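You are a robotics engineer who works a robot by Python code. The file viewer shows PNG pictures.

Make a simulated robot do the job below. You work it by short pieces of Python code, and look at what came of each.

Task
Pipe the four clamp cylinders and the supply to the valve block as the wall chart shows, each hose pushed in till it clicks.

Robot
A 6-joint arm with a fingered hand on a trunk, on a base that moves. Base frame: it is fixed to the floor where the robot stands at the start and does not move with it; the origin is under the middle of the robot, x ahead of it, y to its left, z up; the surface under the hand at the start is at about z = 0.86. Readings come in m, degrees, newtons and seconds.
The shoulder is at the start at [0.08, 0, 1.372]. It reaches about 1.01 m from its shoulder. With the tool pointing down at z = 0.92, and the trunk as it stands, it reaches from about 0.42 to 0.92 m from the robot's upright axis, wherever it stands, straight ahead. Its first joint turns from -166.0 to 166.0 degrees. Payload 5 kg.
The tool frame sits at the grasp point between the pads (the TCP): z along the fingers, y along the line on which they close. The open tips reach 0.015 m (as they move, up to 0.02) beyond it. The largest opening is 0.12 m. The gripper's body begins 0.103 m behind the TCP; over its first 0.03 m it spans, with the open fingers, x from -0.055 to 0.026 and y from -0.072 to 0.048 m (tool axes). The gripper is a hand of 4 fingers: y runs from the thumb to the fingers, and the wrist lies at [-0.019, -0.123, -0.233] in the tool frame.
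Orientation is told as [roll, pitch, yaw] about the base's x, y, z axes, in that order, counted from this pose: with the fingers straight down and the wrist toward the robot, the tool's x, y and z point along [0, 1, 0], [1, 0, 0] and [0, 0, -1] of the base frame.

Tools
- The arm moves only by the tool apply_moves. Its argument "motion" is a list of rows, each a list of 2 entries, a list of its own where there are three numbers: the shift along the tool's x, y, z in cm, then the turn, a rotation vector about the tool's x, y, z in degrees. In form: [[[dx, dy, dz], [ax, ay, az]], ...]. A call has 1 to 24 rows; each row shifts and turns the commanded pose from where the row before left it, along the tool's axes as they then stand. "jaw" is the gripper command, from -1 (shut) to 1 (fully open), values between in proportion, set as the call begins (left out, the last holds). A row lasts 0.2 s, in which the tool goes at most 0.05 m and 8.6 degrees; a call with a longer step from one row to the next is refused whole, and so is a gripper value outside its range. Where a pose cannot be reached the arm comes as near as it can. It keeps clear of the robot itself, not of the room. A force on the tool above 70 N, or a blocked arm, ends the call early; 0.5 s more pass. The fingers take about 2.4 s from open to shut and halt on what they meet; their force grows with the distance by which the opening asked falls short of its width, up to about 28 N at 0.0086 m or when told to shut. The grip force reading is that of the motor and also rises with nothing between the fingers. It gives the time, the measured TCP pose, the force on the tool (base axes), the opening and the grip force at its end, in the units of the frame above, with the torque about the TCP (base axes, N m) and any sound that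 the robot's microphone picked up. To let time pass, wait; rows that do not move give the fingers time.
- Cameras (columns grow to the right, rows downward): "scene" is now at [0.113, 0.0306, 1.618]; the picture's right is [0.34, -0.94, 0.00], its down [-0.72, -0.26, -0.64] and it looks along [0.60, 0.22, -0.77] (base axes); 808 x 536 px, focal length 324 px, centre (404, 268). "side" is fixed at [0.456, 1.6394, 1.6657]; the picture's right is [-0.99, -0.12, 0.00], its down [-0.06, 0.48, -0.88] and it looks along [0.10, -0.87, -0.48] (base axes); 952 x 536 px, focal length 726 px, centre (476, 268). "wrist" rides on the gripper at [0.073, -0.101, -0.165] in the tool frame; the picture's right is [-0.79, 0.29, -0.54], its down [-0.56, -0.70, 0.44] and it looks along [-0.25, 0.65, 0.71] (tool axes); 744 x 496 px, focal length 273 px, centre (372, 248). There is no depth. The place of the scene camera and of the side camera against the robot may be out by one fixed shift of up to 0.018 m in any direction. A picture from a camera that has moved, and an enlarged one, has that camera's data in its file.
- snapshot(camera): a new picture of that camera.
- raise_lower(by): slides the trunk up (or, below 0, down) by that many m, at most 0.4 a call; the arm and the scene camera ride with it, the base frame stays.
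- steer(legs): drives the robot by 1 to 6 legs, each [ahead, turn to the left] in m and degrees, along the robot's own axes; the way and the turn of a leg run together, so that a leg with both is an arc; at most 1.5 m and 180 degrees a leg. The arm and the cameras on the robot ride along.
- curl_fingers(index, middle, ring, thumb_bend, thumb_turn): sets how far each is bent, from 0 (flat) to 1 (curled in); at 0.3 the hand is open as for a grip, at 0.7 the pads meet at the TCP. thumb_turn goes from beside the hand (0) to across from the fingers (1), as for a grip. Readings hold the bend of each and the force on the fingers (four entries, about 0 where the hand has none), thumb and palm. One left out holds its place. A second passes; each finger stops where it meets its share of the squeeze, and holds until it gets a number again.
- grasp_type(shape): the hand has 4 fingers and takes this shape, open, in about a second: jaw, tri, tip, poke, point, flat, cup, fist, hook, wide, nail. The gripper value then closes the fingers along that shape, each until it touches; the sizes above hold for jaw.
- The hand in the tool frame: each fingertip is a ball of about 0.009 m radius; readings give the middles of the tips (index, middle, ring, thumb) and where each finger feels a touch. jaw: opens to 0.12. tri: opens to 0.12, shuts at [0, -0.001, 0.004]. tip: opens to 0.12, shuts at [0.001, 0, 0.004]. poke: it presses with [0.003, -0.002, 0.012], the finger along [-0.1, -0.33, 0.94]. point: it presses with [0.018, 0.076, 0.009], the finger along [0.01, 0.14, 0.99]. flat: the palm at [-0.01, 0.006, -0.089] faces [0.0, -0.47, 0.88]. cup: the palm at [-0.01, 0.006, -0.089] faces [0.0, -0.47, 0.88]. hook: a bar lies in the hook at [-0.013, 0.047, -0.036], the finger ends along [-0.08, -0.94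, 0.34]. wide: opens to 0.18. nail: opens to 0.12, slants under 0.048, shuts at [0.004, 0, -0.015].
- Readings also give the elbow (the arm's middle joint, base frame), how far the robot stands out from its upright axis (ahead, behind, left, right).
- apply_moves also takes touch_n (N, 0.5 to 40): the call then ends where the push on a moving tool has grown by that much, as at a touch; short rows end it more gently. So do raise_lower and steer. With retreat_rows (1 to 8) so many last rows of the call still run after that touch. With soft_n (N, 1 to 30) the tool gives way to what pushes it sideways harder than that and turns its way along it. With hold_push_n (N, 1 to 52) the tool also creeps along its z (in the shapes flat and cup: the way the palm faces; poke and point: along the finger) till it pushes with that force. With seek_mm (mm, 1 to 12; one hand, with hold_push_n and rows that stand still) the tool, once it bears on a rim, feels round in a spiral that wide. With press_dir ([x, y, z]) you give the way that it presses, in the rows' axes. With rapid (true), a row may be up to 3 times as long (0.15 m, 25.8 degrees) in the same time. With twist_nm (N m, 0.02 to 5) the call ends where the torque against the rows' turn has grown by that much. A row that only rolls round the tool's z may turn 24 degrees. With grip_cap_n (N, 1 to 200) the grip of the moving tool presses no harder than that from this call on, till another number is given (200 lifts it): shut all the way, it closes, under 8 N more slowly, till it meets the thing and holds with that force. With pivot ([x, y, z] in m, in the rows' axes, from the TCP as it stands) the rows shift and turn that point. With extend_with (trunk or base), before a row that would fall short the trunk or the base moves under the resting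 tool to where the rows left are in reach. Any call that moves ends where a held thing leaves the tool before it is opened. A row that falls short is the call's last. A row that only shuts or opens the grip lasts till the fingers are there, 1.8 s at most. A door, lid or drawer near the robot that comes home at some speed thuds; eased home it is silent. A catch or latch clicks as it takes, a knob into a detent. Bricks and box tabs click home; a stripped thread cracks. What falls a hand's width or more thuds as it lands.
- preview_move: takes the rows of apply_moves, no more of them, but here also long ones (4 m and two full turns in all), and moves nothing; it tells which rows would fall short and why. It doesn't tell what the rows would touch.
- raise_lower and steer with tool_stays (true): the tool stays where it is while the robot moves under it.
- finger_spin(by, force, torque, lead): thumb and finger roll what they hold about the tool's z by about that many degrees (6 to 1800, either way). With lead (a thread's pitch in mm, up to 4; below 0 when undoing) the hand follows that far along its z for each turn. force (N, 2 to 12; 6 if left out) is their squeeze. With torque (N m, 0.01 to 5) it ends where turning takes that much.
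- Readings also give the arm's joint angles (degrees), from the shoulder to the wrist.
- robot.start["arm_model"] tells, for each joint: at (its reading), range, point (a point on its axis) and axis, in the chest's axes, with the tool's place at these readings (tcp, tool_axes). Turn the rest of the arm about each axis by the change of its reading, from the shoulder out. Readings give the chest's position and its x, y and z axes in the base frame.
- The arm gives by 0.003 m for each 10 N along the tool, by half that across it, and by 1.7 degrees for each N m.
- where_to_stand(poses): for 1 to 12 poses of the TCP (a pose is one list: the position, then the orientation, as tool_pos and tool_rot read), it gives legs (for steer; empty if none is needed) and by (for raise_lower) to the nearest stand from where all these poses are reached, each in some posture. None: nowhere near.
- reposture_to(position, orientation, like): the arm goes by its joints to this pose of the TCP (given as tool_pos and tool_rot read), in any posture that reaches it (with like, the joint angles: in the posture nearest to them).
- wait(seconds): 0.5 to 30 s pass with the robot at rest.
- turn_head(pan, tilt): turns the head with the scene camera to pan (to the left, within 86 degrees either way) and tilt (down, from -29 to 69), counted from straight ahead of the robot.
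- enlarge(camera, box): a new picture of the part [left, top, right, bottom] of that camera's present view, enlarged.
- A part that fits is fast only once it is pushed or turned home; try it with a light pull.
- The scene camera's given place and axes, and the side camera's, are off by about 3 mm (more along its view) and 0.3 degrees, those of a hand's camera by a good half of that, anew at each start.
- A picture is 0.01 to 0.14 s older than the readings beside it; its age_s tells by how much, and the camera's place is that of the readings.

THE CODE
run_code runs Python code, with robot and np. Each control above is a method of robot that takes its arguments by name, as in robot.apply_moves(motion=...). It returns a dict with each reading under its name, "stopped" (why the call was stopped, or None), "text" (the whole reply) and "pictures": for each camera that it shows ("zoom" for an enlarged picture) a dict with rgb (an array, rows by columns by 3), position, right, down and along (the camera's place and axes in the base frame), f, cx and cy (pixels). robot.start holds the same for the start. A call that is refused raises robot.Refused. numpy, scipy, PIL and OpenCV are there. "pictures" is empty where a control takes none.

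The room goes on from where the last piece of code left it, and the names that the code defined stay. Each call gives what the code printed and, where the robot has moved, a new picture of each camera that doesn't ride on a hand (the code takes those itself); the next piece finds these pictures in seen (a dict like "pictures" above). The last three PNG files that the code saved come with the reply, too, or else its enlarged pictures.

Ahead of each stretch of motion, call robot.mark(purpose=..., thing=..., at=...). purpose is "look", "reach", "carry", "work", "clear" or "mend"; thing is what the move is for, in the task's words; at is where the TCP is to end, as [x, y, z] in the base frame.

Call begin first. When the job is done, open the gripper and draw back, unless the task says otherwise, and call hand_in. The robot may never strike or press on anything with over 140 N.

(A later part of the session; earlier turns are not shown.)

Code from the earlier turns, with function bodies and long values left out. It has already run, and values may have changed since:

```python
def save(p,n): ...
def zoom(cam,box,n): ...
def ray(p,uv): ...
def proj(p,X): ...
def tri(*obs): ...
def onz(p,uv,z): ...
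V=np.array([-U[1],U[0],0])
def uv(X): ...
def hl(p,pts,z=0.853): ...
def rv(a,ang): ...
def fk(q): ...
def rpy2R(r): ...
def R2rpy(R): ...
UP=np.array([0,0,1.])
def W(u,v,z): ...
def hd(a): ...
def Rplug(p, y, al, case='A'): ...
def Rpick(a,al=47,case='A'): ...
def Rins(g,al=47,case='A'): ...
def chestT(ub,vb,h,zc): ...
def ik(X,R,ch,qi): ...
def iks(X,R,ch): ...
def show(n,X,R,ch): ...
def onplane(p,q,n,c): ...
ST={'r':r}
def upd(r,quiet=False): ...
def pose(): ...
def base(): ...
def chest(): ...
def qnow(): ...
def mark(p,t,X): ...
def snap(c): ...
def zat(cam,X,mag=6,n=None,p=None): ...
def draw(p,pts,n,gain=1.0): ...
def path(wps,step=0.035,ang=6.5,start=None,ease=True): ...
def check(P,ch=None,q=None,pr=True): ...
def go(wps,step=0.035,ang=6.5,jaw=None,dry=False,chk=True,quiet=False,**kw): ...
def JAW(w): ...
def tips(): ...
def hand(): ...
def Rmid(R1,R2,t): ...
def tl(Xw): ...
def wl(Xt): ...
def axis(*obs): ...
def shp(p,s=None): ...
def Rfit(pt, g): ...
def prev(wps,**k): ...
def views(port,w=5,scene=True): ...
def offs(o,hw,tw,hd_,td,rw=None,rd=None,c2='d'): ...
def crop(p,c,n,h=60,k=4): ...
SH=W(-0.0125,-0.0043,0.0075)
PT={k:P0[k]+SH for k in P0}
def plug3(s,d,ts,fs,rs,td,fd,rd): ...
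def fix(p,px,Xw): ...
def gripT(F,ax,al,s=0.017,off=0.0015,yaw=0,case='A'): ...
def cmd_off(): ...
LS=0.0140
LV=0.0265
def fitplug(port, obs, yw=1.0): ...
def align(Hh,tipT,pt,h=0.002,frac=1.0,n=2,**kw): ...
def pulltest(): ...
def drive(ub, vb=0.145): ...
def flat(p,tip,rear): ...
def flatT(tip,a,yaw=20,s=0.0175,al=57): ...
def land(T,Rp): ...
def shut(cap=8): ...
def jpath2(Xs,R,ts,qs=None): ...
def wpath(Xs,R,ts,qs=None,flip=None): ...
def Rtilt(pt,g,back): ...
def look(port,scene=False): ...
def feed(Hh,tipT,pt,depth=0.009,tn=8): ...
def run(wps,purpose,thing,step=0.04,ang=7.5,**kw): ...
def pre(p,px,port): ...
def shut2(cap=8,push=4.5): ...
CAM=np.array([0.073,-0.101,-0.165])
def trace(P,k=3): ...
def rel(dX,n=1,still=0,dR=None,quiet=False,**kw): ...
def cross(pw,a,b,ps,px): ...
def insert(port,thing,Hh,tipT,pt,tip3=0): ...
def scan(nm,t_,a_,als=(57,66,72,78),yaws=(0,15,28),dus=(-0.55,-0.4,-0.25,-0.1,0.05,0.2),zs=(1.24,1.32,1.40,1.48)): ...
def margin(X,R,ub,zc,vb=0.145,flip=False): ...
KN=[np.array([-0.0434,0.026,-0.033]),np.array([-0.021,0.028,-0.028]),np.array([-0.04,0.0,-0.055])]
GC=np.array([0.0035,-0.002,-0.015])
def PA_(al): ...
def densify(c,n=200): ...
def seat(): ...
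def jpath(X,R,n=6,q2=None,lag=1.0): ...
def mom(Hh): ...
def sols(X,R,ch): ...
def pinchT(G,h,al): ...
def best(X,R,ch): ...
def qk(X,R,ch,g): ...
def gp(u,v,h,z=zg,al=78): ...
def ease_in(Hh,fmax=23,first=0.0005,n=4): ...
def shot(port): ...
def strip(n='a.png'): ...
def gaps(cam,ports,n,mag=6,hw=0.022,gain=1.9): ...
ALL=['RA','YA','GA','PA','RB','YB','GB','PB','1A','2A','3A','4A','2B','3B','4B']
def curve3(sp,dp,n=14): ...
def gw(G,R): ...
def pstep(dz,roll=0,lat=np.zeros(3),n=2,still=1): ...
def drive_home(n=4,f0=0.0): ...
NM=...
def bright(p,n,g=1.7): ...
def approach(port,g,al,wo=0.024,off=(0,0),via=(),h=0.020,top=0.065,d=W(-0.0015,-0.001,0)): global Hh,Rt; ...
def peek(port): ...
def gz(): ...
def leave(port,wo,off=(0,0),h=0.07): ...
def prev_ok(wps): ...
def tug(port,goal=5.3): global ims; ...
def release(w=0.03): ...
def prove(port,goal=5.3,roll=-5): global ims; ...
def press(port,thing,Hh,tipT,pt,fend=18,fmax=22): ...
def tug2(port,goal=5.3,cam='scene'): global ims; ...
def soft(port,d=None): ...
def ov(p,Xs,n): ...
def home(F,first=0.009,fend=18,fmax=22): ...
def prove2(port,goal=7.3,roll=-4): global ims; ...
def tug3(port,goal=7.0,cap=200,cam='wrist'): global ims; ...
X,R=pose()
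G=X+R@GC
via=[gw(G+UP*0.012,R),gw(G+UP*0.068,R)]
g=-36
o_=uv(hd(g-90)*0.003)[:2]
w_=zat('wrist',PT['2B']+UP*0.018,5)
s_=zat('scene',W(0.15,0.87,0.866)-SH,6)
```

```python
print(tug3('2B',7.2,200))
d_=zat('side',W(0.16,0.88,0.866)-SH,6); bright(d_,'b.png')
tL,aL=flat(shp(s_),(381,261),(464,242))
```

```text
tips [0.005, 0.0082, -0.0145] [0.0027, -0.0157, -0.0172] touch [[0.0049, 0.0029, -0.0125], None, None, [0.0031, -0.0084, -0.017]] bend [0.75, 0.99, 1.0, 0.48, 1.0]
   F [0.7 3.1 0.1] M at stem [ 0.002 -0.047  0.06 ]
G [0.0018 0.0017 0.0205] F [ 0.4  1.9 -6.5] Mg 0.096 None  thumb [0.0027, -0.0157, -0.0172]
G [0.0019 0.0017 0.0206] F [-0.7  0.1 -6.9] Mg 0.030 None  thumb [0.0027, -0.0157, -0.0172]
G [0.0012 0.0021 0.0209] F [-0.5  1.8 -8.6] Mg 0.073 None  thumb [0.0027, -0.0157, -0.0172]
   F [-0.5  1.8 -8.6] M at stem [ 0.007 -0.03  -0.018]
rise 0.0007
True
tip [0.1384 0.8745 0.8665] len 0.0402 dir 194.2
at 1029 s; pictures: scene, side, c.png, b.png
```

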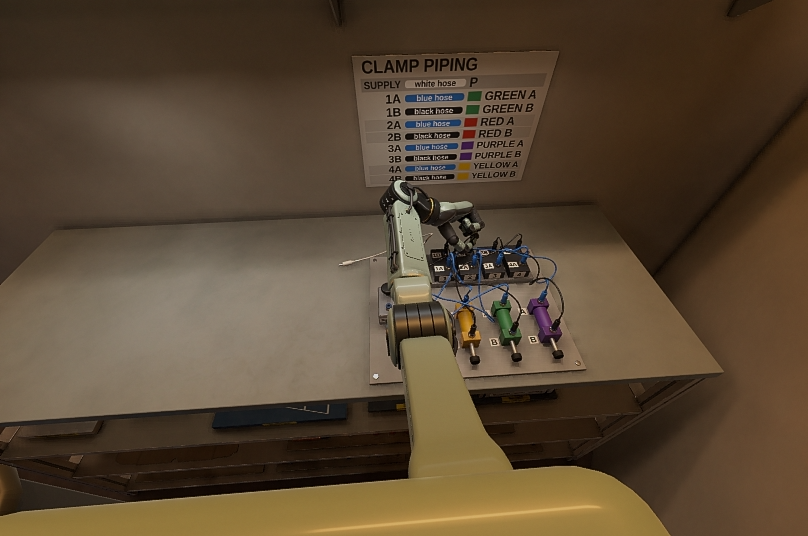

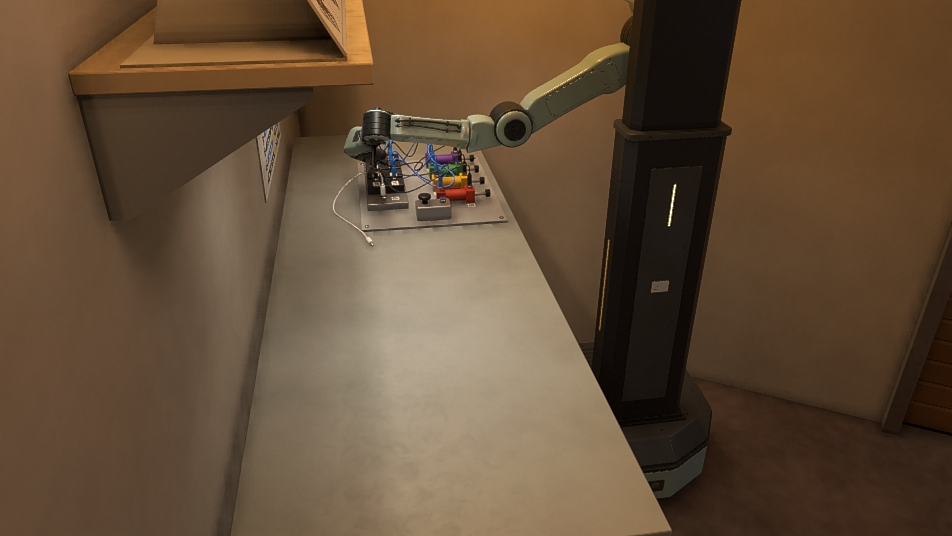

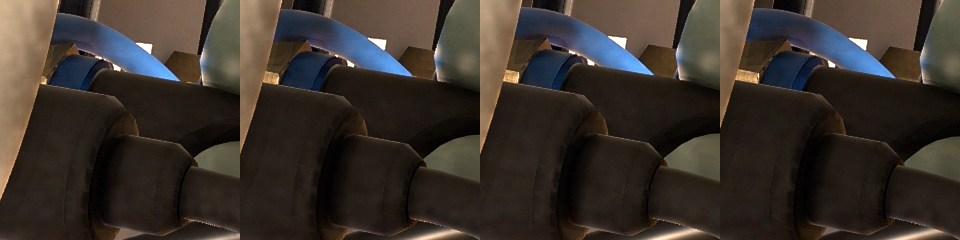

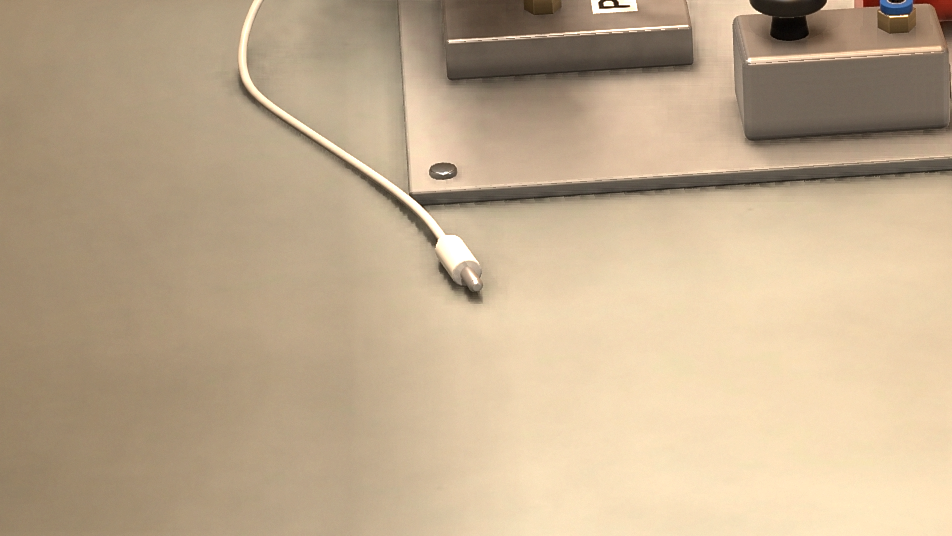

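```python
tL=tL+V*0.0025
T,Rp=flatT(tL,aL,-3,0.017,60)
via=leave('2B',0.026,off=(0,0),h=0.075)
Xl=via[-1][0]
wp=wpath([Xl+W(-0.07,0.0,0.035),W(0.33,0.85,1.055),W(0.22,0.87,0.99),T+UP*0.03],Rp,[0.12,0.45,0.85])
wps=via+wp
P=go(wps,dry=True); trace(P,3)
assert prev_ok(wps)
mark('reach','white hose',T)
go(wps,jaw=JAW(0.023),chk=False)
w_=zat('wrist',tL-hd(aL)*0.02,4,'a.png'); hand()
```

```text
opened 0.0296 [0.5, 0.6, -0.5] 1030.6
to [-92.  43.  63.  31. -71.   0.]
rows 23 maxerr 0.0000 maxstep [ 1.  3. 10.  7.  3.  4.] qmin [-95.  33.  44. -58. -94.   0.] qmax [-92.  57. 108.  31. -71.  17.] end [-92.  43.  63.  31. -71.   0.] elbow min z 0.98 end elbow [0.33 0.45 1.03]
[0.521 0.848 0.938] wrist [0.317 0.843 1.106] cam [0.322 0.867 0.991] plug [-0.25  0.18 -0.95]
[0.521 0.848 1.012] wrist [0.317 0.843 1.18 ] cam [0.322 0.867 1.065] plug [-0.25  0.18 -0.95]
[0.495 0.848 1.038] wrist [0.311 0.773 1.213] cam [0.302 0.829 1.111] plug [-0.37  0.42 -0.83]
[0.443 0.848 1.049] wrist [0.292 0.705 1.212] cam [0.264 0.785 1.131] plug [-0.51  0.58 -0.64]
[0.369 0.847 1.054] wrist [0.291 0.656 1.219] cam [0.23  0.731 1.153] plug [-0.75  0.45 -0.49]
[0.296 0.855 1.047] wrist [0.302 0.651 1.215] cam [0.213 0.706 1.164] plug [-0.92  0.24 -0.32]
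[0.23  0.868 1.   ] wrist [0.321 0.688 1.17 ] cam [0.212 0.714 1.137] plug [-0.99 -0.03 -0.14]
[0.179 0.881 0.924] wrist [0.32  0.761 1.113] cam [0.204 0.766 1.094] plug [-0.99 -0.16  0.05]
[0.164 0.885 0.886] wrist [0.319 0.79  1.078] cam [0.203 0.79  1.066] plug [-0.97 -0.19  0.12]
t 1035.9 uv [0.1651 0.8866 0.8905] F [-0.2, -0.9, 0.5] T [0.04, 0.04, 0.03] open 0.0233 grip 0.2 ff [0.0, 0.0, 0.1, 0.1, 0.1, 0.0] q [-91.7, 43.3, 0.0, 62.5, 31.3, -71.1, 0.1] base [0.261 0.145 0.131 1.297] STOP: None []
tips [0.0042, 0.0207, -0.0153] [0.0034, -0.022, -0.0163] touch None bend [0.72, 0.93, 0.95, 0.48, 1.0]
at 1036 s; pictures: scene, side, a.png
```

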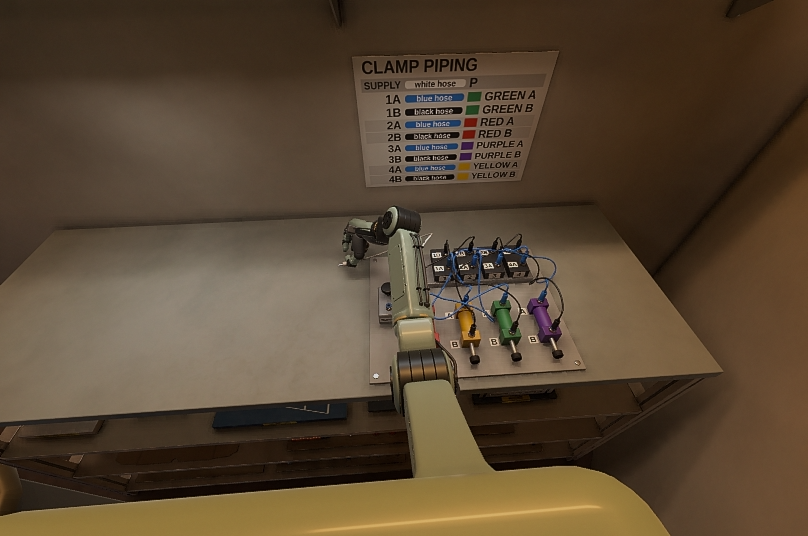

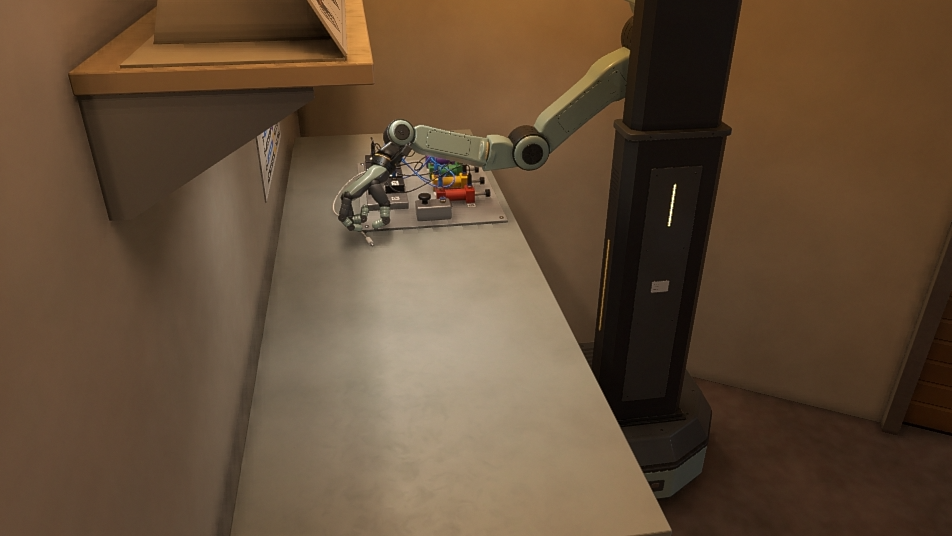

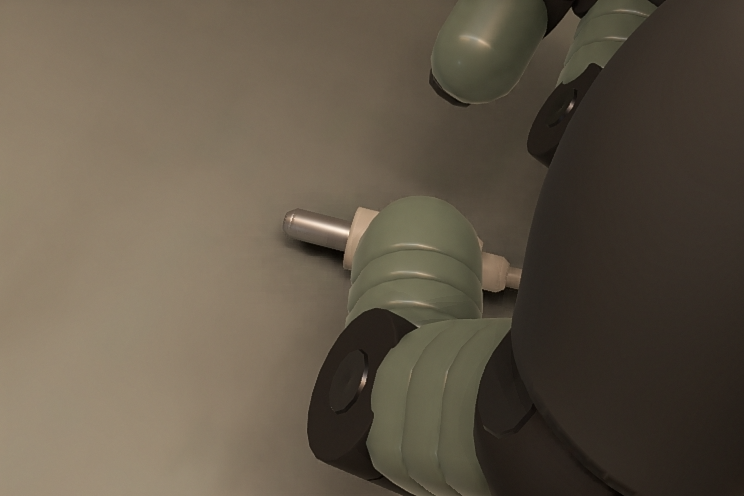

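```python
tL,aL=flat(w_,(284,222),(506,276))
T,Rp=flatT(tL,aL,191-aL,0.0165,60); print(uv(T))
land(T,Rp)
w_=zat('wrist',tL-hd(aL)*0.02,4,'c.png')
tp_=tips(); mid=(tp_[0]+tp_[1])/2; e=mid-tL; print('lateral',e@hd(aL+90),'z',[t[2] for t in tp_])
if abs(e@hd(aL+90))<0.004 and max(t[2] for t in tp_)<0.8742:
    shut2(8,5)
    f=ST['r']['fingertips']
    if f[0][1]-f[3][1]>0.022: rel(UP*0.004,1,grip_cap_n=200,jaw=-1.0); hand()
w_=zat('wrist',tL-hd(aL)*0.02,4,'a.png'); s_=zat('scene',tL-SH,6,'b.png'); d_=zat('side',tL-SH,6,'c.png')
```

```text
tip [0.1396 0.8777 0.8665] len 0.0460 dir 195.3
[0.1648 0.8864 0.8562]
t 1039.5 uv [0.1629 0.8866 0.8551] F [-0.6, 0.4, 2.4] T [0.0, 0.03, 0.0] open 0.0237 grip 0.0 ff [0.0, 0.0, 0.1, 0.0, 2.5, 0.0] q [-91.9, 42.7, 0.0, 57.8, 32.2, -66.6, -2.7] base [0.261 0.145 0.131 1.297] STOP: None []
tips [0.0042, 0.0207, -0.0153] [0.0027, -0.0221, -0.0169] touch [None, None, None, [-0.0017, -0.022, -0.0075]] bend [0.72, 0.93, 0.95, 0.48, 1.0]
[array([0.1629, 0.9077, 0.8705]), array([0.1732, 0.8661, 0.871 ])]
lateral -0.001344079033488278 z [np.float64(0.8704862935954075), np.float64(0.8710472332192664)]
tips [0.0051, 0.0121, -0.0157] [0.0038, -0.0162, -0.0174] touch [[0.0037, 0.004, -0.0126], None, None, [-0.0008, -0.0155, -0.0084]] bend [0.74, 0.96, 0.98, 0.48, 1.0]
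t 1043.0 uv [0.1643 0.8879 0.8532] F [-1.6, -1.1, 3.8] T [-0.03, 0.04, 0.0] open 0.0069 grip 8.5 ff [6.0, 0.0, 0.0, 0.1, 9.3, 0.0] q [-91.8, 42.6, 0.0, 57.7, 32.3, -66.5, -2.8] base [0.261 0.145 0.131 1.296] STOP: None []
tips [0.0058, 0.0095, -0.0149] [0.0044, -0.0152, -0.0172] touch [[0.0043, 0.0039, -0.014], None, None, [0.001, -0.0104, -0.0114]] bend [0.75, 0.98, 1.0, 0.48, 1.0]
[array([0.1649, 0.8976, 0.869 ]), array([0.172 , 0.8738, 0.8703])]
t 1043.7 uv [0.1627 0.8868 0.8548] F [0.5, -0.6, 0.2] T [-0.02, 0.0, 0.0] open 0.0045 grip 12.5 ff [10.0, 0.1, 0.0, 0.1, 10.0, 0.0] q [-92.0, 42.7, 0.0, 58.0, 32.2, -66.7, -2.6] base [0.261 0.145 0.131 1.296] STOP: None []
tips [0.0058, 0.0095, -0.0149] [0.0034, -0.0141, -0.0173] touch [[0.0039, 0.0046, -0.0124], None, None, [0.0048, -0.0072, -0.0115]] bend [0.75, 1.0, 1.0, 0.48, 1.0]
at 1044 s; pictures: scene, side, a.png, b.png, c.png
```

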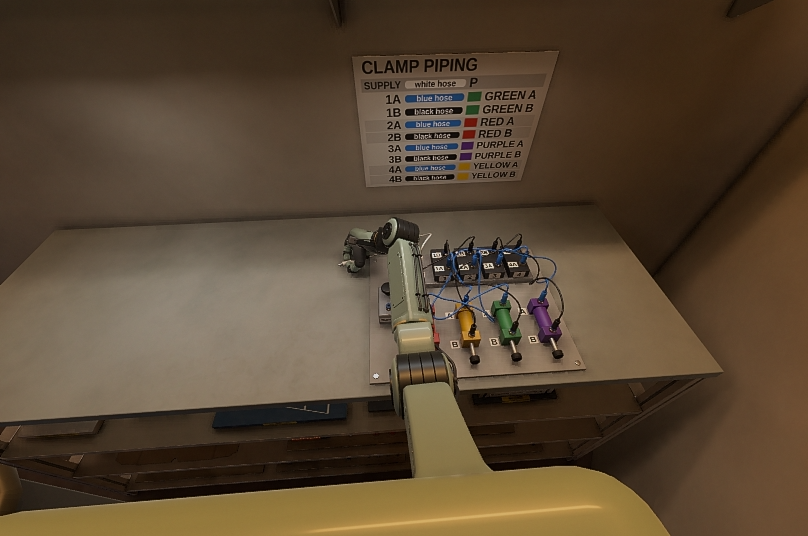

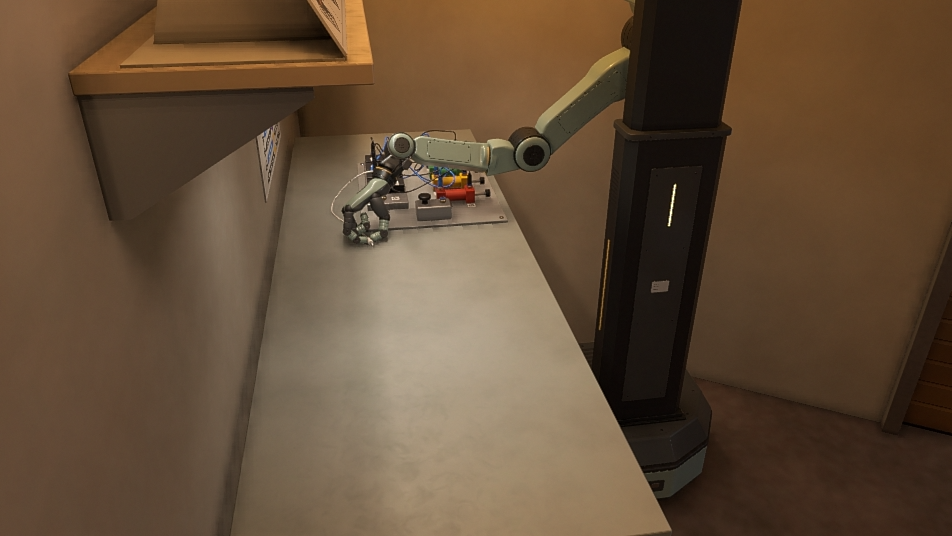

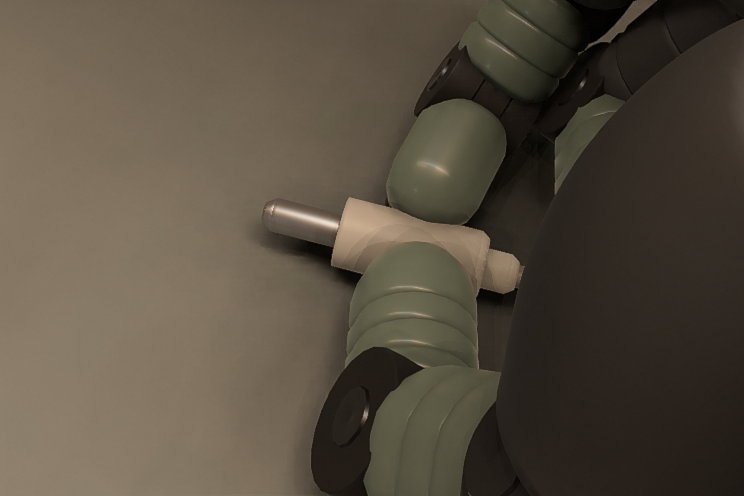

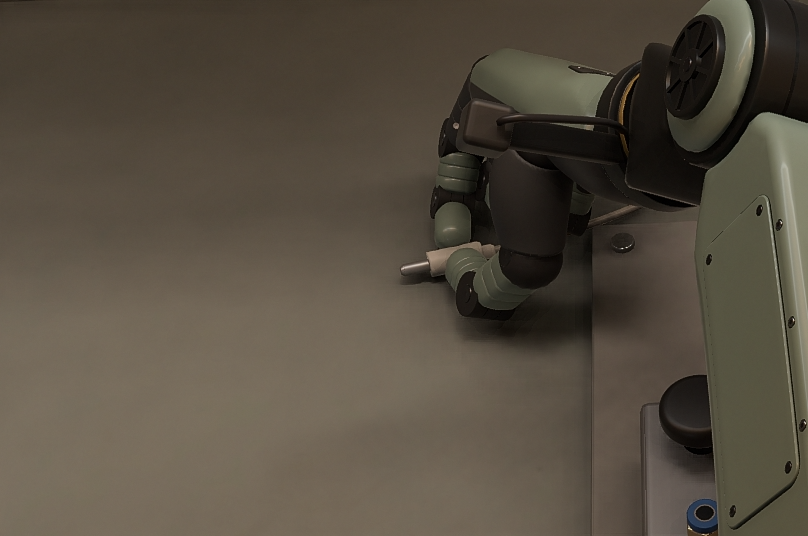

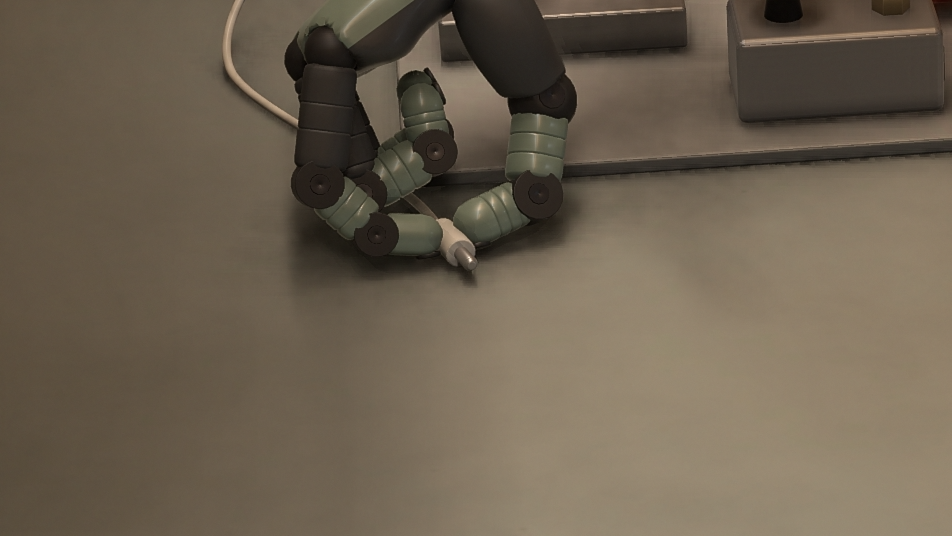

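```python
_,tipT,pt=fitplug(None,[(w_,0,None,{0:(263,212),LS:(341,232),LS+LV+0.005:(517,274)}),(d_,1,None,{0:(472,266),LS:(461,252)}),(s_,1,None,{0:(401,271),LS:(429,264)})])
X,R=pose(); Rt=Rfit(pt,55); Xh=PT['S']+UP*0.028-Rt@tipT
wp=wpath([X+W(0.003,-0.02,0.055),W(0.195,0.79,0.975),W(0.245,0.715,1.0),Xh],Rt,[0.08,0.45,0.88])
wps=[(X+UP*0.015,R)]+wp
P=go(wps,dry=True); trace(P,2); print(prev_ok(wps))
KB=W(0.278,0.736,0.93)
print('knob clear',min(np.linalg.norm(X_+R_@k-KB) for X_,R_ in P for k in KN+[tipT,CAM,np.array([0,0.04,-0.025]),np.array([0,-0.04,-0.025])]))
```

```text
tipT [ 0.0274 -0.0029  0.0016] alpha 59.0 skew -3.5 sd [0.2 0.3 0.4 1.9 1.1] chi 11.0 grip from front 0.0147 off 0.0036
to [-100.    3.  132.   -3.  -67.  -65.]
rows 19 maxerr 0.0000 maxstep [1. 4. 8. 3. 2. 5.] qmin [-101.    3.   58.   -3.  -69.  -65.] qmax [-92.  43. 132.  32. -67.  -2.] end [-100.    3.  132.   -3.  -67.  -65.] elbow min z 0.89 end elbow [0.33 0.2  0.89]
[0.163 0.887 0.855] wrist [0.317 0.792 1.047] cam [0.201 0.791 1.034] plug [-0.97 -0.19  0.12]
[0.163 0.885 0.883] wrist [0.315 0.779 1.071] cam [0.199 0.778 1.056] plug [-0.97 -0.21  0.09]
[0.166 0.868 0.909] wrist [0.311 0.731 1.082] cam [0.196 0.729 1.059] plug [-0.97 -0.26 -0.02]
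[0.171 0.847 0.933] wrist [0.299 0.69  1.103] cam [0.188 0.688 1.063] plug [-0.94 -0.28 -0.2 ]
[0.181 0.822 0.955] wrist [0.291 0.645 1.117] cam [0.188 0.645 1.061] plug [-0.88 -0.28 -0.38]
[0.192 0.796 0.972] wrist [0.288 0.6   1.12 ] cam [0.194 0.605 1.051] plug [-0.8  -0.25 -0.55]
[0.204 0.77  0.984] wrist [0.279 0.561 1.127] cam [0.199 0.571 1.042] plug [-0.68 -0.2  -0.71]
[0.217 0.741 0.994] wrist [0.27  0.521 1.131] cam [0.208 0.538 1.033] plug [-0.52 -0.15 -0.84]
[0.239 0.718 1.   ] wrist [0.271 0.487 1.124] cam [0.229 0.513 1.018] plug [-0.34 -0.08 -0.94]
[0.276 0.703 0.98 ] wrist [0.28  0.472 1.108] cam [0.258 0.497 0.996] plug [-0.17 -0.08 -0.98]
[0.285 0.7   0.973] wrist [0.283 0.469 1.102] cam [0.266 0.495 0.989] plug [-0.13 -0.08 -0.99]
True
knob clear 0.05084251392743303
at 1044 s; pictures: scene, side
```

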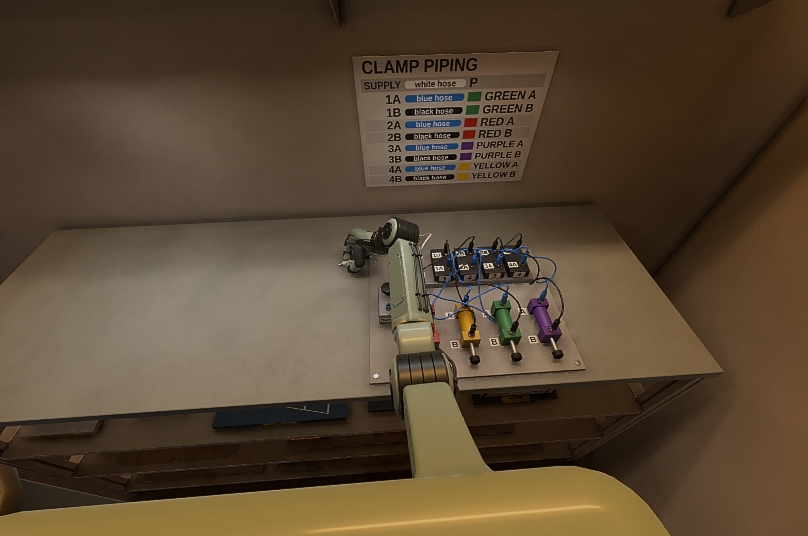

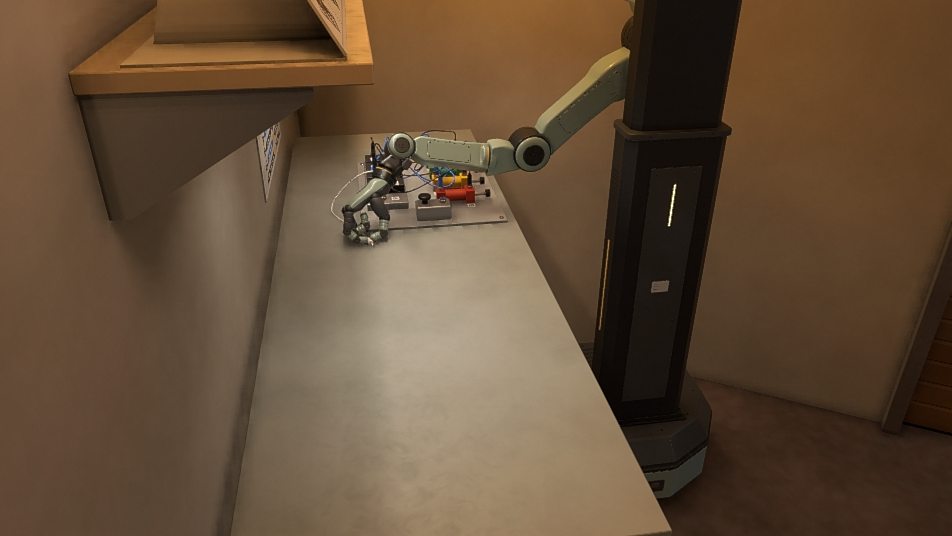

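```python
mark('carry',NM['S'],Xh-UP*0.028)
go(wps,step=0.03,chk=False); hand()
o=look('S',True); bright(o['w'],'a.png'); bright(o['d'],'b.png'); bright(o['s'],'c.png')
```

```text
t 1048.0 uv [0.2843 0.7004 0.9743] F [-0.4, 0.0, -0.2] T [0.01, -0.01, -0.03] open 0.0025 grip 12.3 ff [12.3, 0.1, 0.0, 0.1, 12.5, 0.0] q [-100.3, 3.1, 0.0, 131.7, -3.5, -67.2, -64.8] base [0.261 0.145 0.131 1.295] STOP: None []
tips [0.0048, 0.0099, -0.014] [0.0027, -0.0138, -0.0166] touch [[0.0041, 0.0037, -0.0091], None, None, [0.0038, -0.007, -0.0088]] bend [0.75, 1.0, 1.0, 0.48, 1.0]
at 1048 s; pictures: scene, side, a.png, b.png, c.png
```

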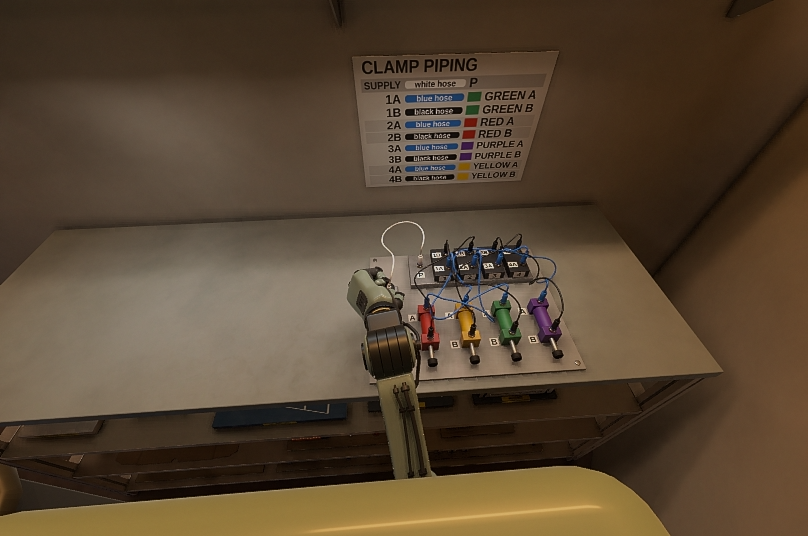

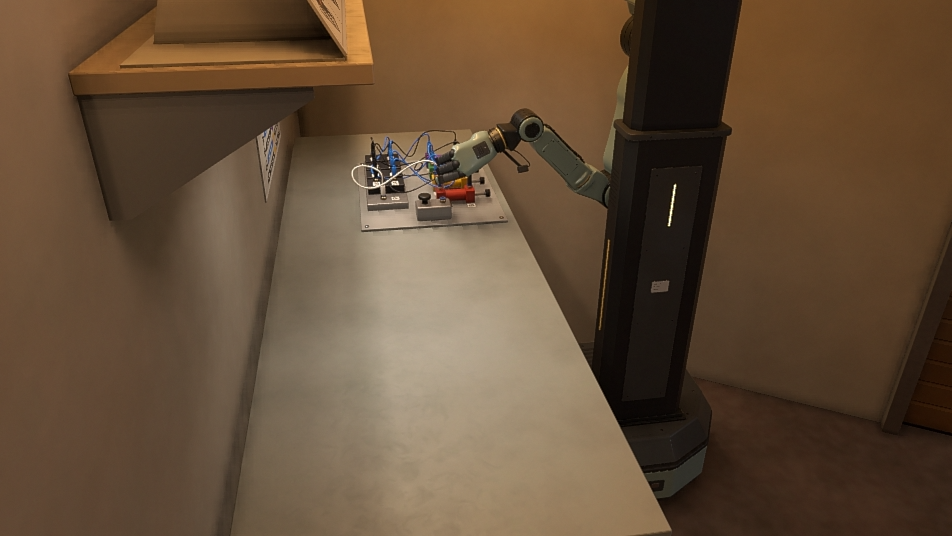

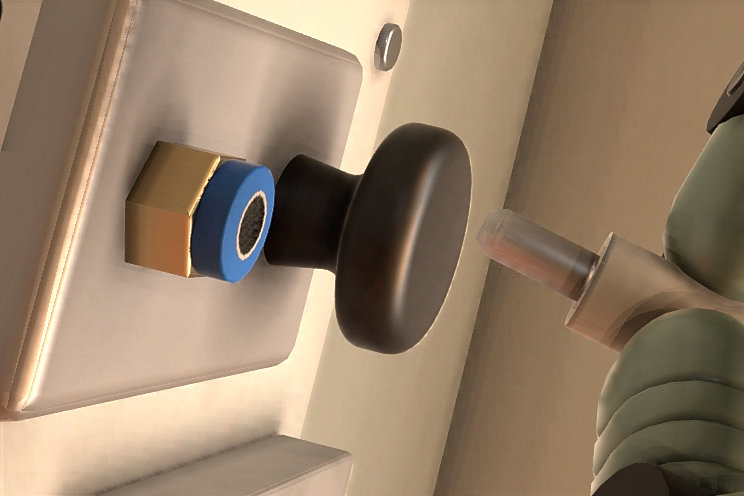

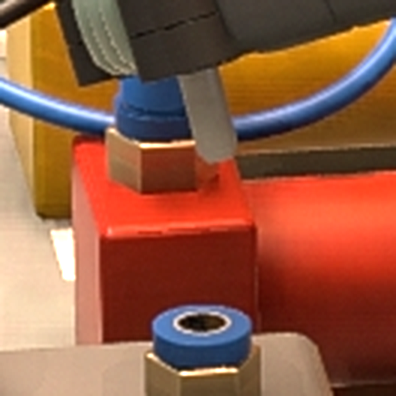

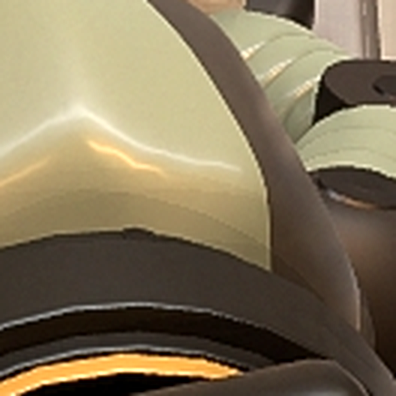

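```python
Hh,tipT,pt=fitplug('S',[(o['w'],0,(253,225),{0:(480,230),LS:(590,279)}),(o['d'],1,(202,323),{0:(218,158),LS:(199,73)})])
X,R=pose(); a=R@pt; w=np.cross(a,-UP); R2=rv(w/np.linalg.norm(w),np.arcsin(np.linalg.norm(w))*0.9)@R; X2=Hh+UP*0.004-R2@tipT; print('cam then',uv(X2+R2@CAM))
mark('carry',NM['S'],X2)
align(Hh,tipT,pt,0.004,0.9,4,touch_n=4); hand()
o=look('S'); bright(o['w'],'a.png'); bright(o['d'],'b.png')
```

```text
tipT [ 0.0316 -0.0012 -0.0015] alpha 72.9 skew 0.3 sd [0.2 0.3 0.4 2.2 1.2] chi 2.1 grip from front 0.0167 off 0.0050
hole [0.2796 0.6885 0.9203] map diff [ 0.0007 -0.      0.0001] hole-tip [ 0.0058  0.0022 -0.0277] axis [-0.1897 -0.162  -0.9684]
cam then [0.2653 0.4934 0.9368]
t 1049.7 uv [0.2856 0.6974 0.9528] F [-0.3, 0.3, 0.2] T [-0.02, -0.03, 0.03] open 0.0025 grip 12.5 ff [12.4, 0.1, 0.0, 0.0, 12.5, 0.0] q [-104.2, -3.8, 0.0, 128.0, -14.0, -49.8, -66.5] base [0.261 0.145 0.131 1.295] STOP: None []
tips [0.0048, 0.0099, -0.014] [0.0027, -0.0138, -0.0166] touch [[0.0045, 0.0042, -0.0091], None, None, [0.0039, -0.0077, -0.0087]] bend [0.75, 1.0, 1.0, 0.48, 1.0]
at 1050 s; pictures: scene, side, a.png, b.png
```

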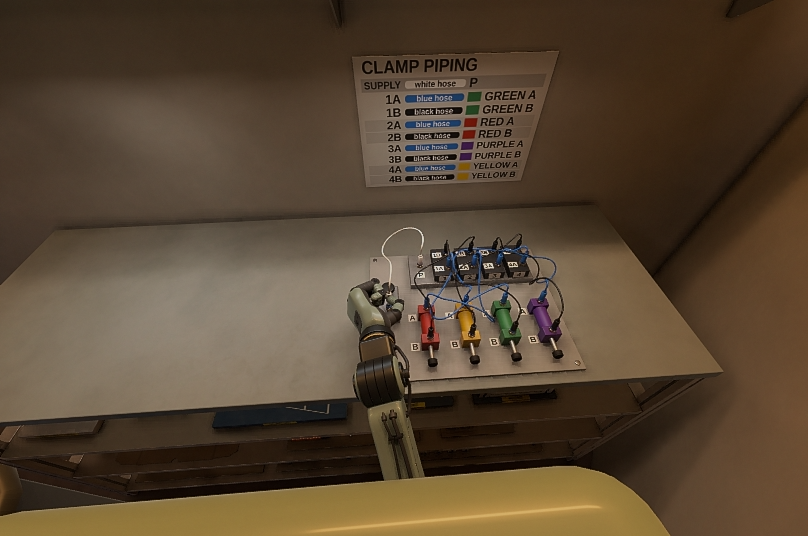

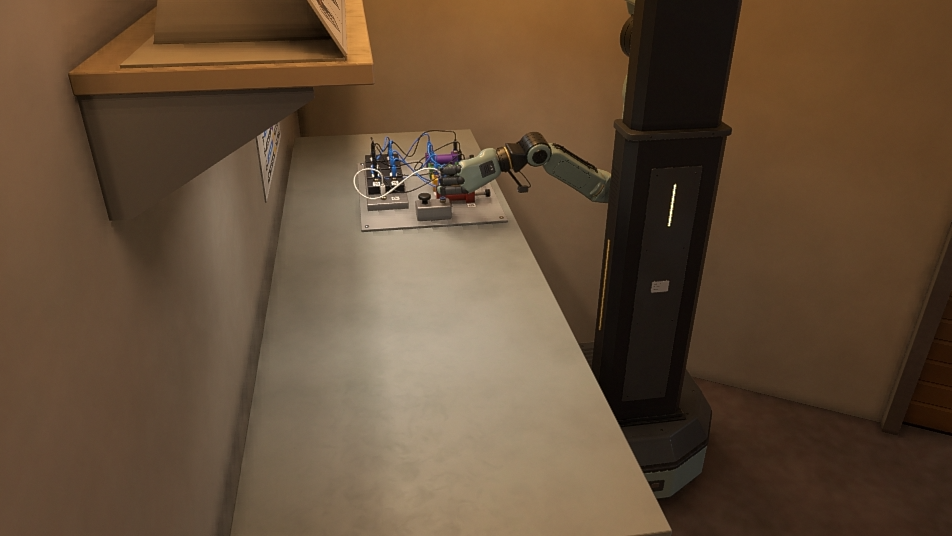

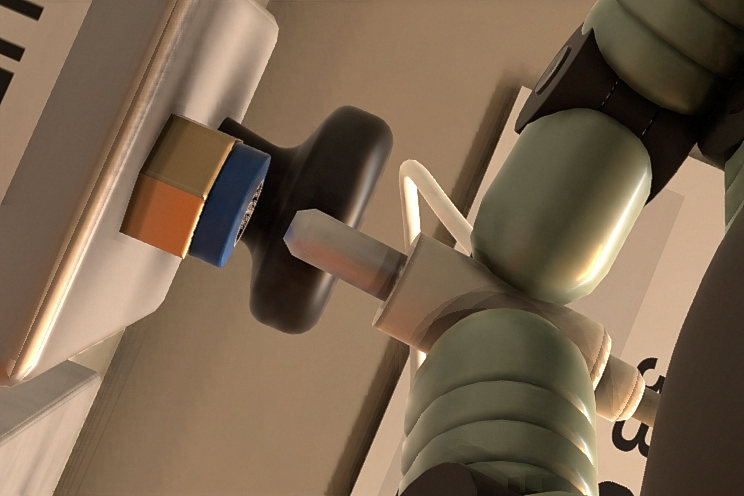

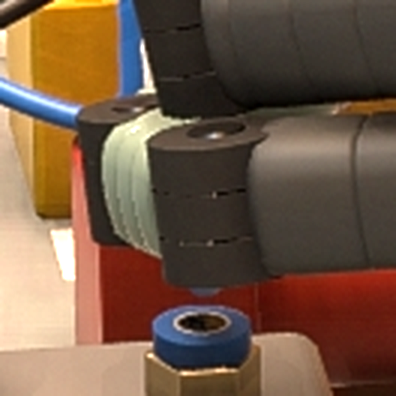

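```python
Hh,tipT,pt=fitplug('S',[(o['w'],0,(250,211),{0:(288,229),LS:(398,281),LS+LV+0.005:(632,398)}),(o['d'],1,(202,323),{0:(204,289)})])
ok=press('S',NM['S'],Hh,tipT,pt); print(ok)
o=look('S'); bright(o['w'],'a.png'); bright(o['d'],'b.png')
```

```text
tipT [ 0.0292 -0.0012 -0.0017] alpha 76.3 skew 1.0 sd [0.2 0.3 0.4 1.2 0.8] chi 1.6 grip from front 0.0140 off 0.0072
hole [0.2801 0.6885 0.9204] map diff [ 0.0013 -0.0001  0.0002] hole-tip [-0.0001  0.0005 -0.0052] axis [-0.0654 -0.0538 -0.9964]
t 1052.5 uv [0.2844 0.6962 0.9405] F [0.4, -0.9, 4.4] T [0.04, 0.01, 0.0] open 0.0006 grip 28.3 ff [25.3, 0.1, 0.0, 0.0, 24.9, 0.0] q [-104.6, -4.9, 0.0, 126.4, -15.0, -47.2, -65.3] base [0.261 0.145 0.131 1.296] STOP: None []
tips [0.0048, 0.0099, -0.014] [0.002, -0.0129, -0.0156] touch [[0.0031, 0.0043, -0.0078], None, None, [0.0039, -0.0068, -0.0078]] bend [0.75, 1.0, 1.0, 0.48, 1.0]
depth 0.0071 None
   F [1.  0.1 4.4] M at stem [ 0.032  0.046 -0.007]
G [-0.0036 -0.0061  0.017 ] F [ 1.7  1.3 12.2] Mg -0.014 None  thumb [0.0004, -0.0134, -0.0155]
G [-0.0031 -0.0075  0.0121] F [ 0.8 -1.  10.9] Mg -0.021 snap  thumb [0.0004, -0.0134, -0.0155]
G [-0.0027 -0.0079  0.0119] F [ 1.   0.8 15.2] Mg 0.062 None  thumb [0.0017, -0.013, -0.018]
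tips [0.0048, 0.0099, -0.014] [0.0017, -0.013, -0.018] touch [[0.0021, 0.0043, -0.0097], None, None, [0.0018, -0.0072, -0.0091]] bend [0.75, 1.0, 1.0, 0.48, 1.0]
True
at 1055 s; pictures: scene, side, a.png, b.png
```

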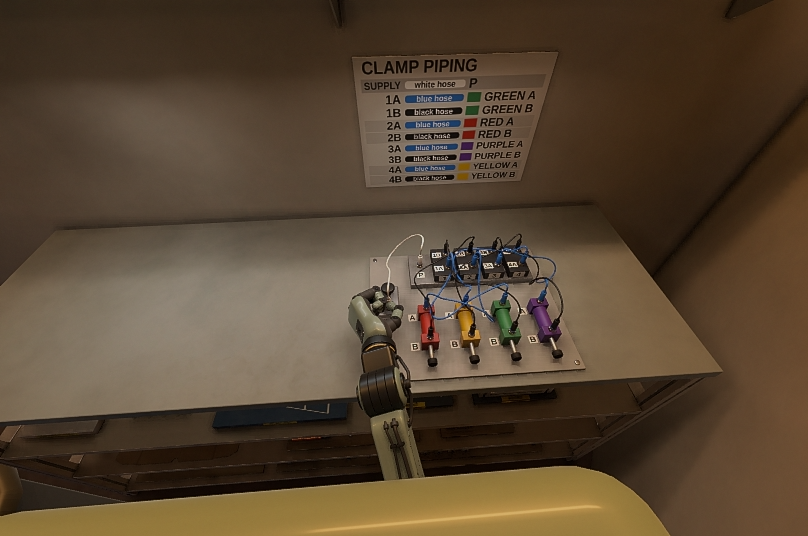

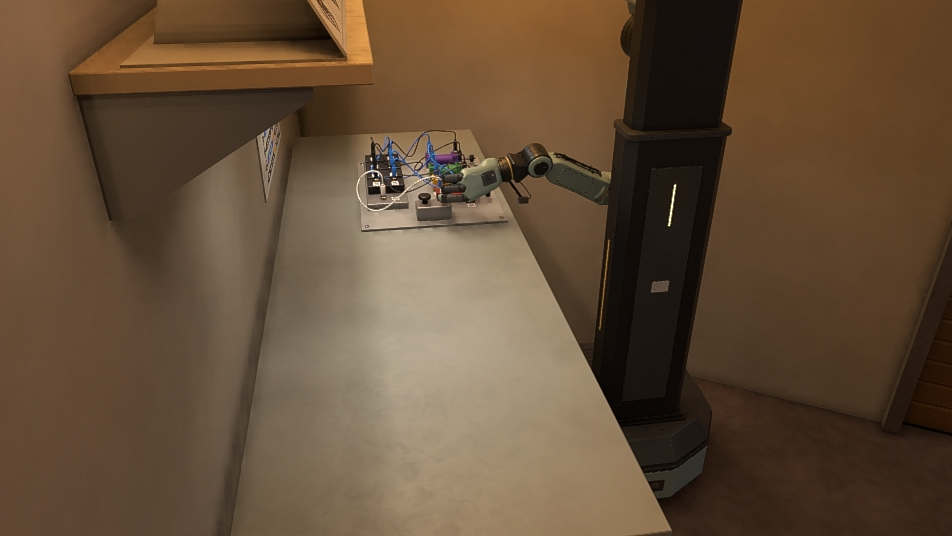

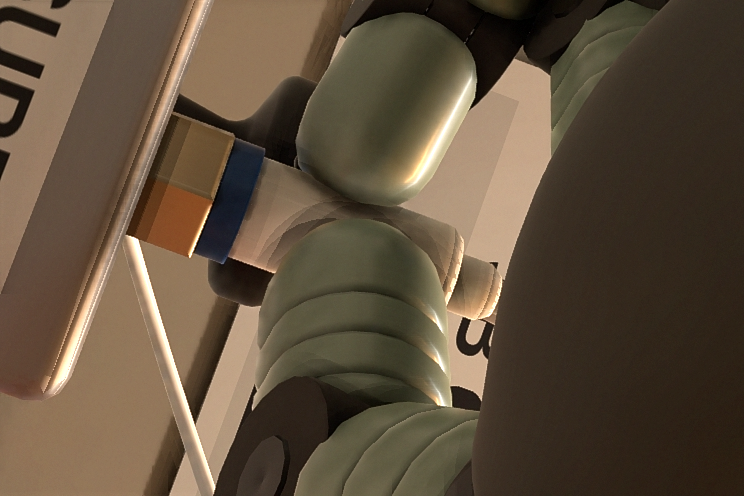

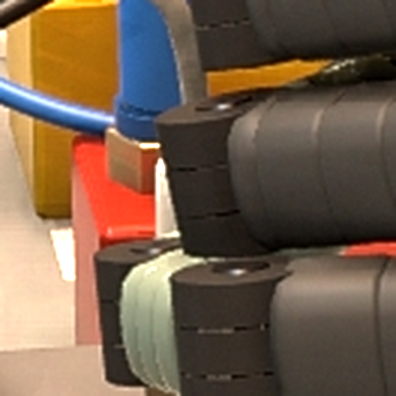

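```python
mark('work',NM['S'],pose()[0]+UP*0.004)
print(prove2('S',roll=-3)); hand()
```

```text
G [-0.0024 -0.0054  0.0138] F [-1.4 -1.9 -2.7] Mg -0.015 None  thumb [0.0031, -0.0129, -0.0162]
G [-0.0019 -0.0054  0.014 ] F [-0.7  0.1 -3.4] Mg -0.009 None  thumb [0.0042, -0.0132, -0.016]
G [-0.0024 -0.0053  0.017 ] F [ 0.  -0.3 -6.7] Mg -0.045 None  thumb [0.0054, -0.014, -0.0151]
G [-0.0025 -0.0053  0.0174] F [ 2.5 -0.1 -8.2] Mg -0.082 None  thumb [0.0054, -0.014, -0.0151]
   F [ 2.5 -0.1 -8.2] M at stem [ 0.001 -0.037 -0.011]
True
tips [0.0053, 0.0091, -0.0141] [0.0054, -0.014, -0.0151] touch [[0.0047, 0.0041, -0.0092], None, None, [0.0057, -0.0087, -0.0089]] bend [0.75, 1.0, 1.0, 0.48, 1.0]
at 1058 s; pictures: scene, side, c.png
```

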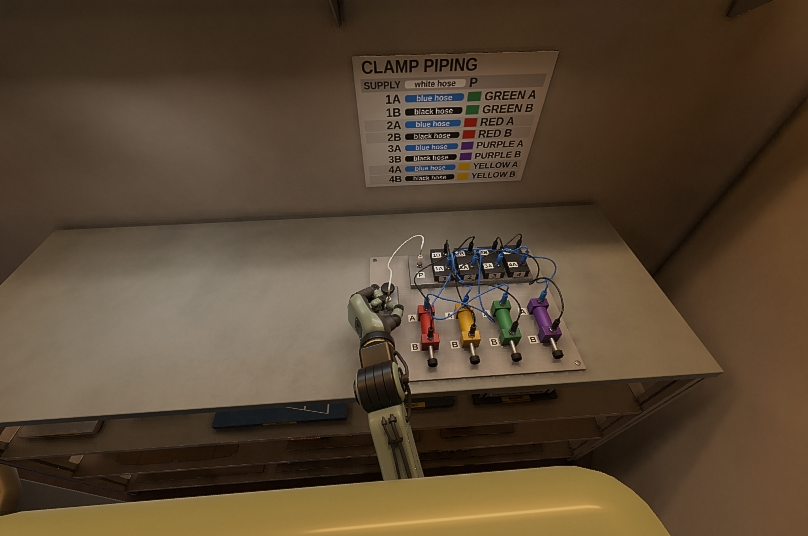

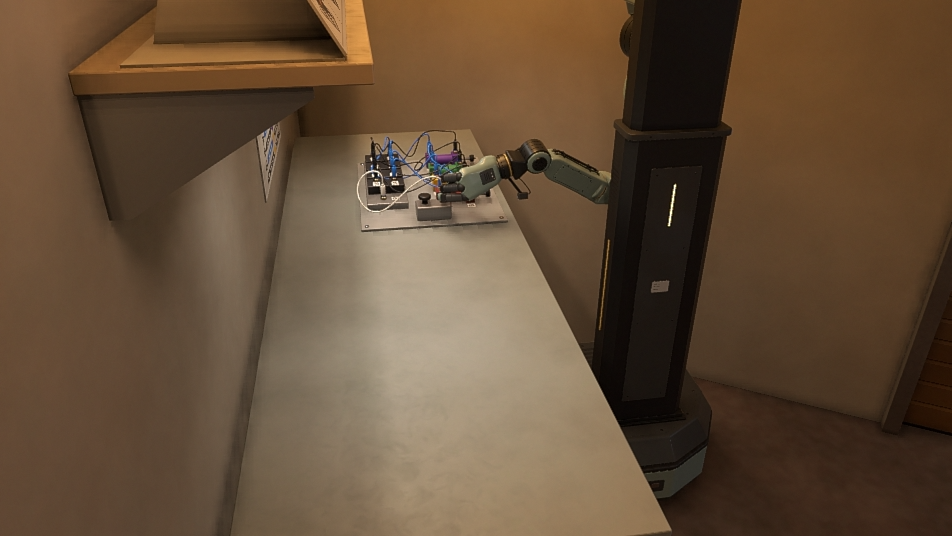

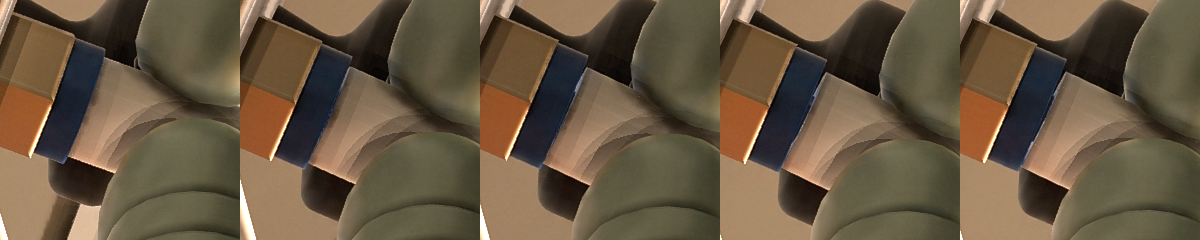

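```python
X,R=pose(); fw=np.cross(R[:,1],UP); fw/=np.linalg.norm(fw)
Re=Rfit(PA_(55),35); Xe=W(0.15,0.66,1.08)
mark('clear',NM['S'],Xe); release(0.03)
X,R=pose(); G=X+R@GC
wps=[gw(G-fw*0.02+UP*0.012,R),gw(G-fw*0.035+UP*0.05+W(-0.015,0,0),Rmid(R,Re,0.3)),(Xe,Re)]
P=go(wps,dry=True); trace(P,3); assert prev_ok(wps)
go(wps,chk=False); 
r=rel([0,0,0],1,jaw=1.0); hand()
s_=zat('scene',W(0.48,0.75,0.93),3); bright(s_,'a.png')
gaps('side',ALL if 'S' in ALL else list(ALL)+['S','P'],'b.png'); gaps('scene',ALL if 'S' in ALL else list(ALL)+['S','P'],'c.png')
```

```text
opened 0.0303 [0.1, 0.5, -0.3] 1059.7
rows 8 maxerr 0.0000 maxstep [ 5.  7.  3.  6. 12.  6.] qmin [-131.   -6.  125.  -46.  -99.  -65.] qmax [-105.   26.  134.  -15.  -46.  -45.] end [-131.   26.  125.  -46.  -99.  -45.] elbow min z 0.89 end elbow [0.2  0.31 0.95]
[0.284 0.696 0.934] wrist [0.262 0.45  1.026] cam [0.264 0.491 0.917] plug [ 0.05  0.07 -1.  ]
[0.249 0.666 0.985] wrist [0.207 0.43  1.094] cam [0.206 0.464 0.982] plug [-0.01  0.   -1.  ]
[0.181 0.657 1.057] wrist [0.112 0.443 1.196] cam [0.105 0.466 1.081] plug [-0.13 -0.09 -0.99]
[0.15 0.66 1.08] wrist [0.073 0.456 1.23 ] cam [0.063 0.476 1.115] plug [-0.17 -0.12 -0.98]
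would fall short: row 6, 7, 8 (row 6: the arm would meet the robot's body; short by 0.034 m and 4.0 degrees; no clear posture reaches the last pose from here; it does with the base -0.1 m ahead and 0.0 to the left; it does with the tool turned by [23.0, 9.0, 17.0] degrees about the base axes; with extend_with the robot looks for a place from which the rows are in reach)
fingertips at the last pose
Traceback (most recent call last):
  File "code365", line 6, in <module>
    P=go(wps,dry=True); trace(P,3); assert prev_ok(wps)
                                           ~~~~~~~^^^^^
AssertionError
at 1060 s; pictures: scene, side
```

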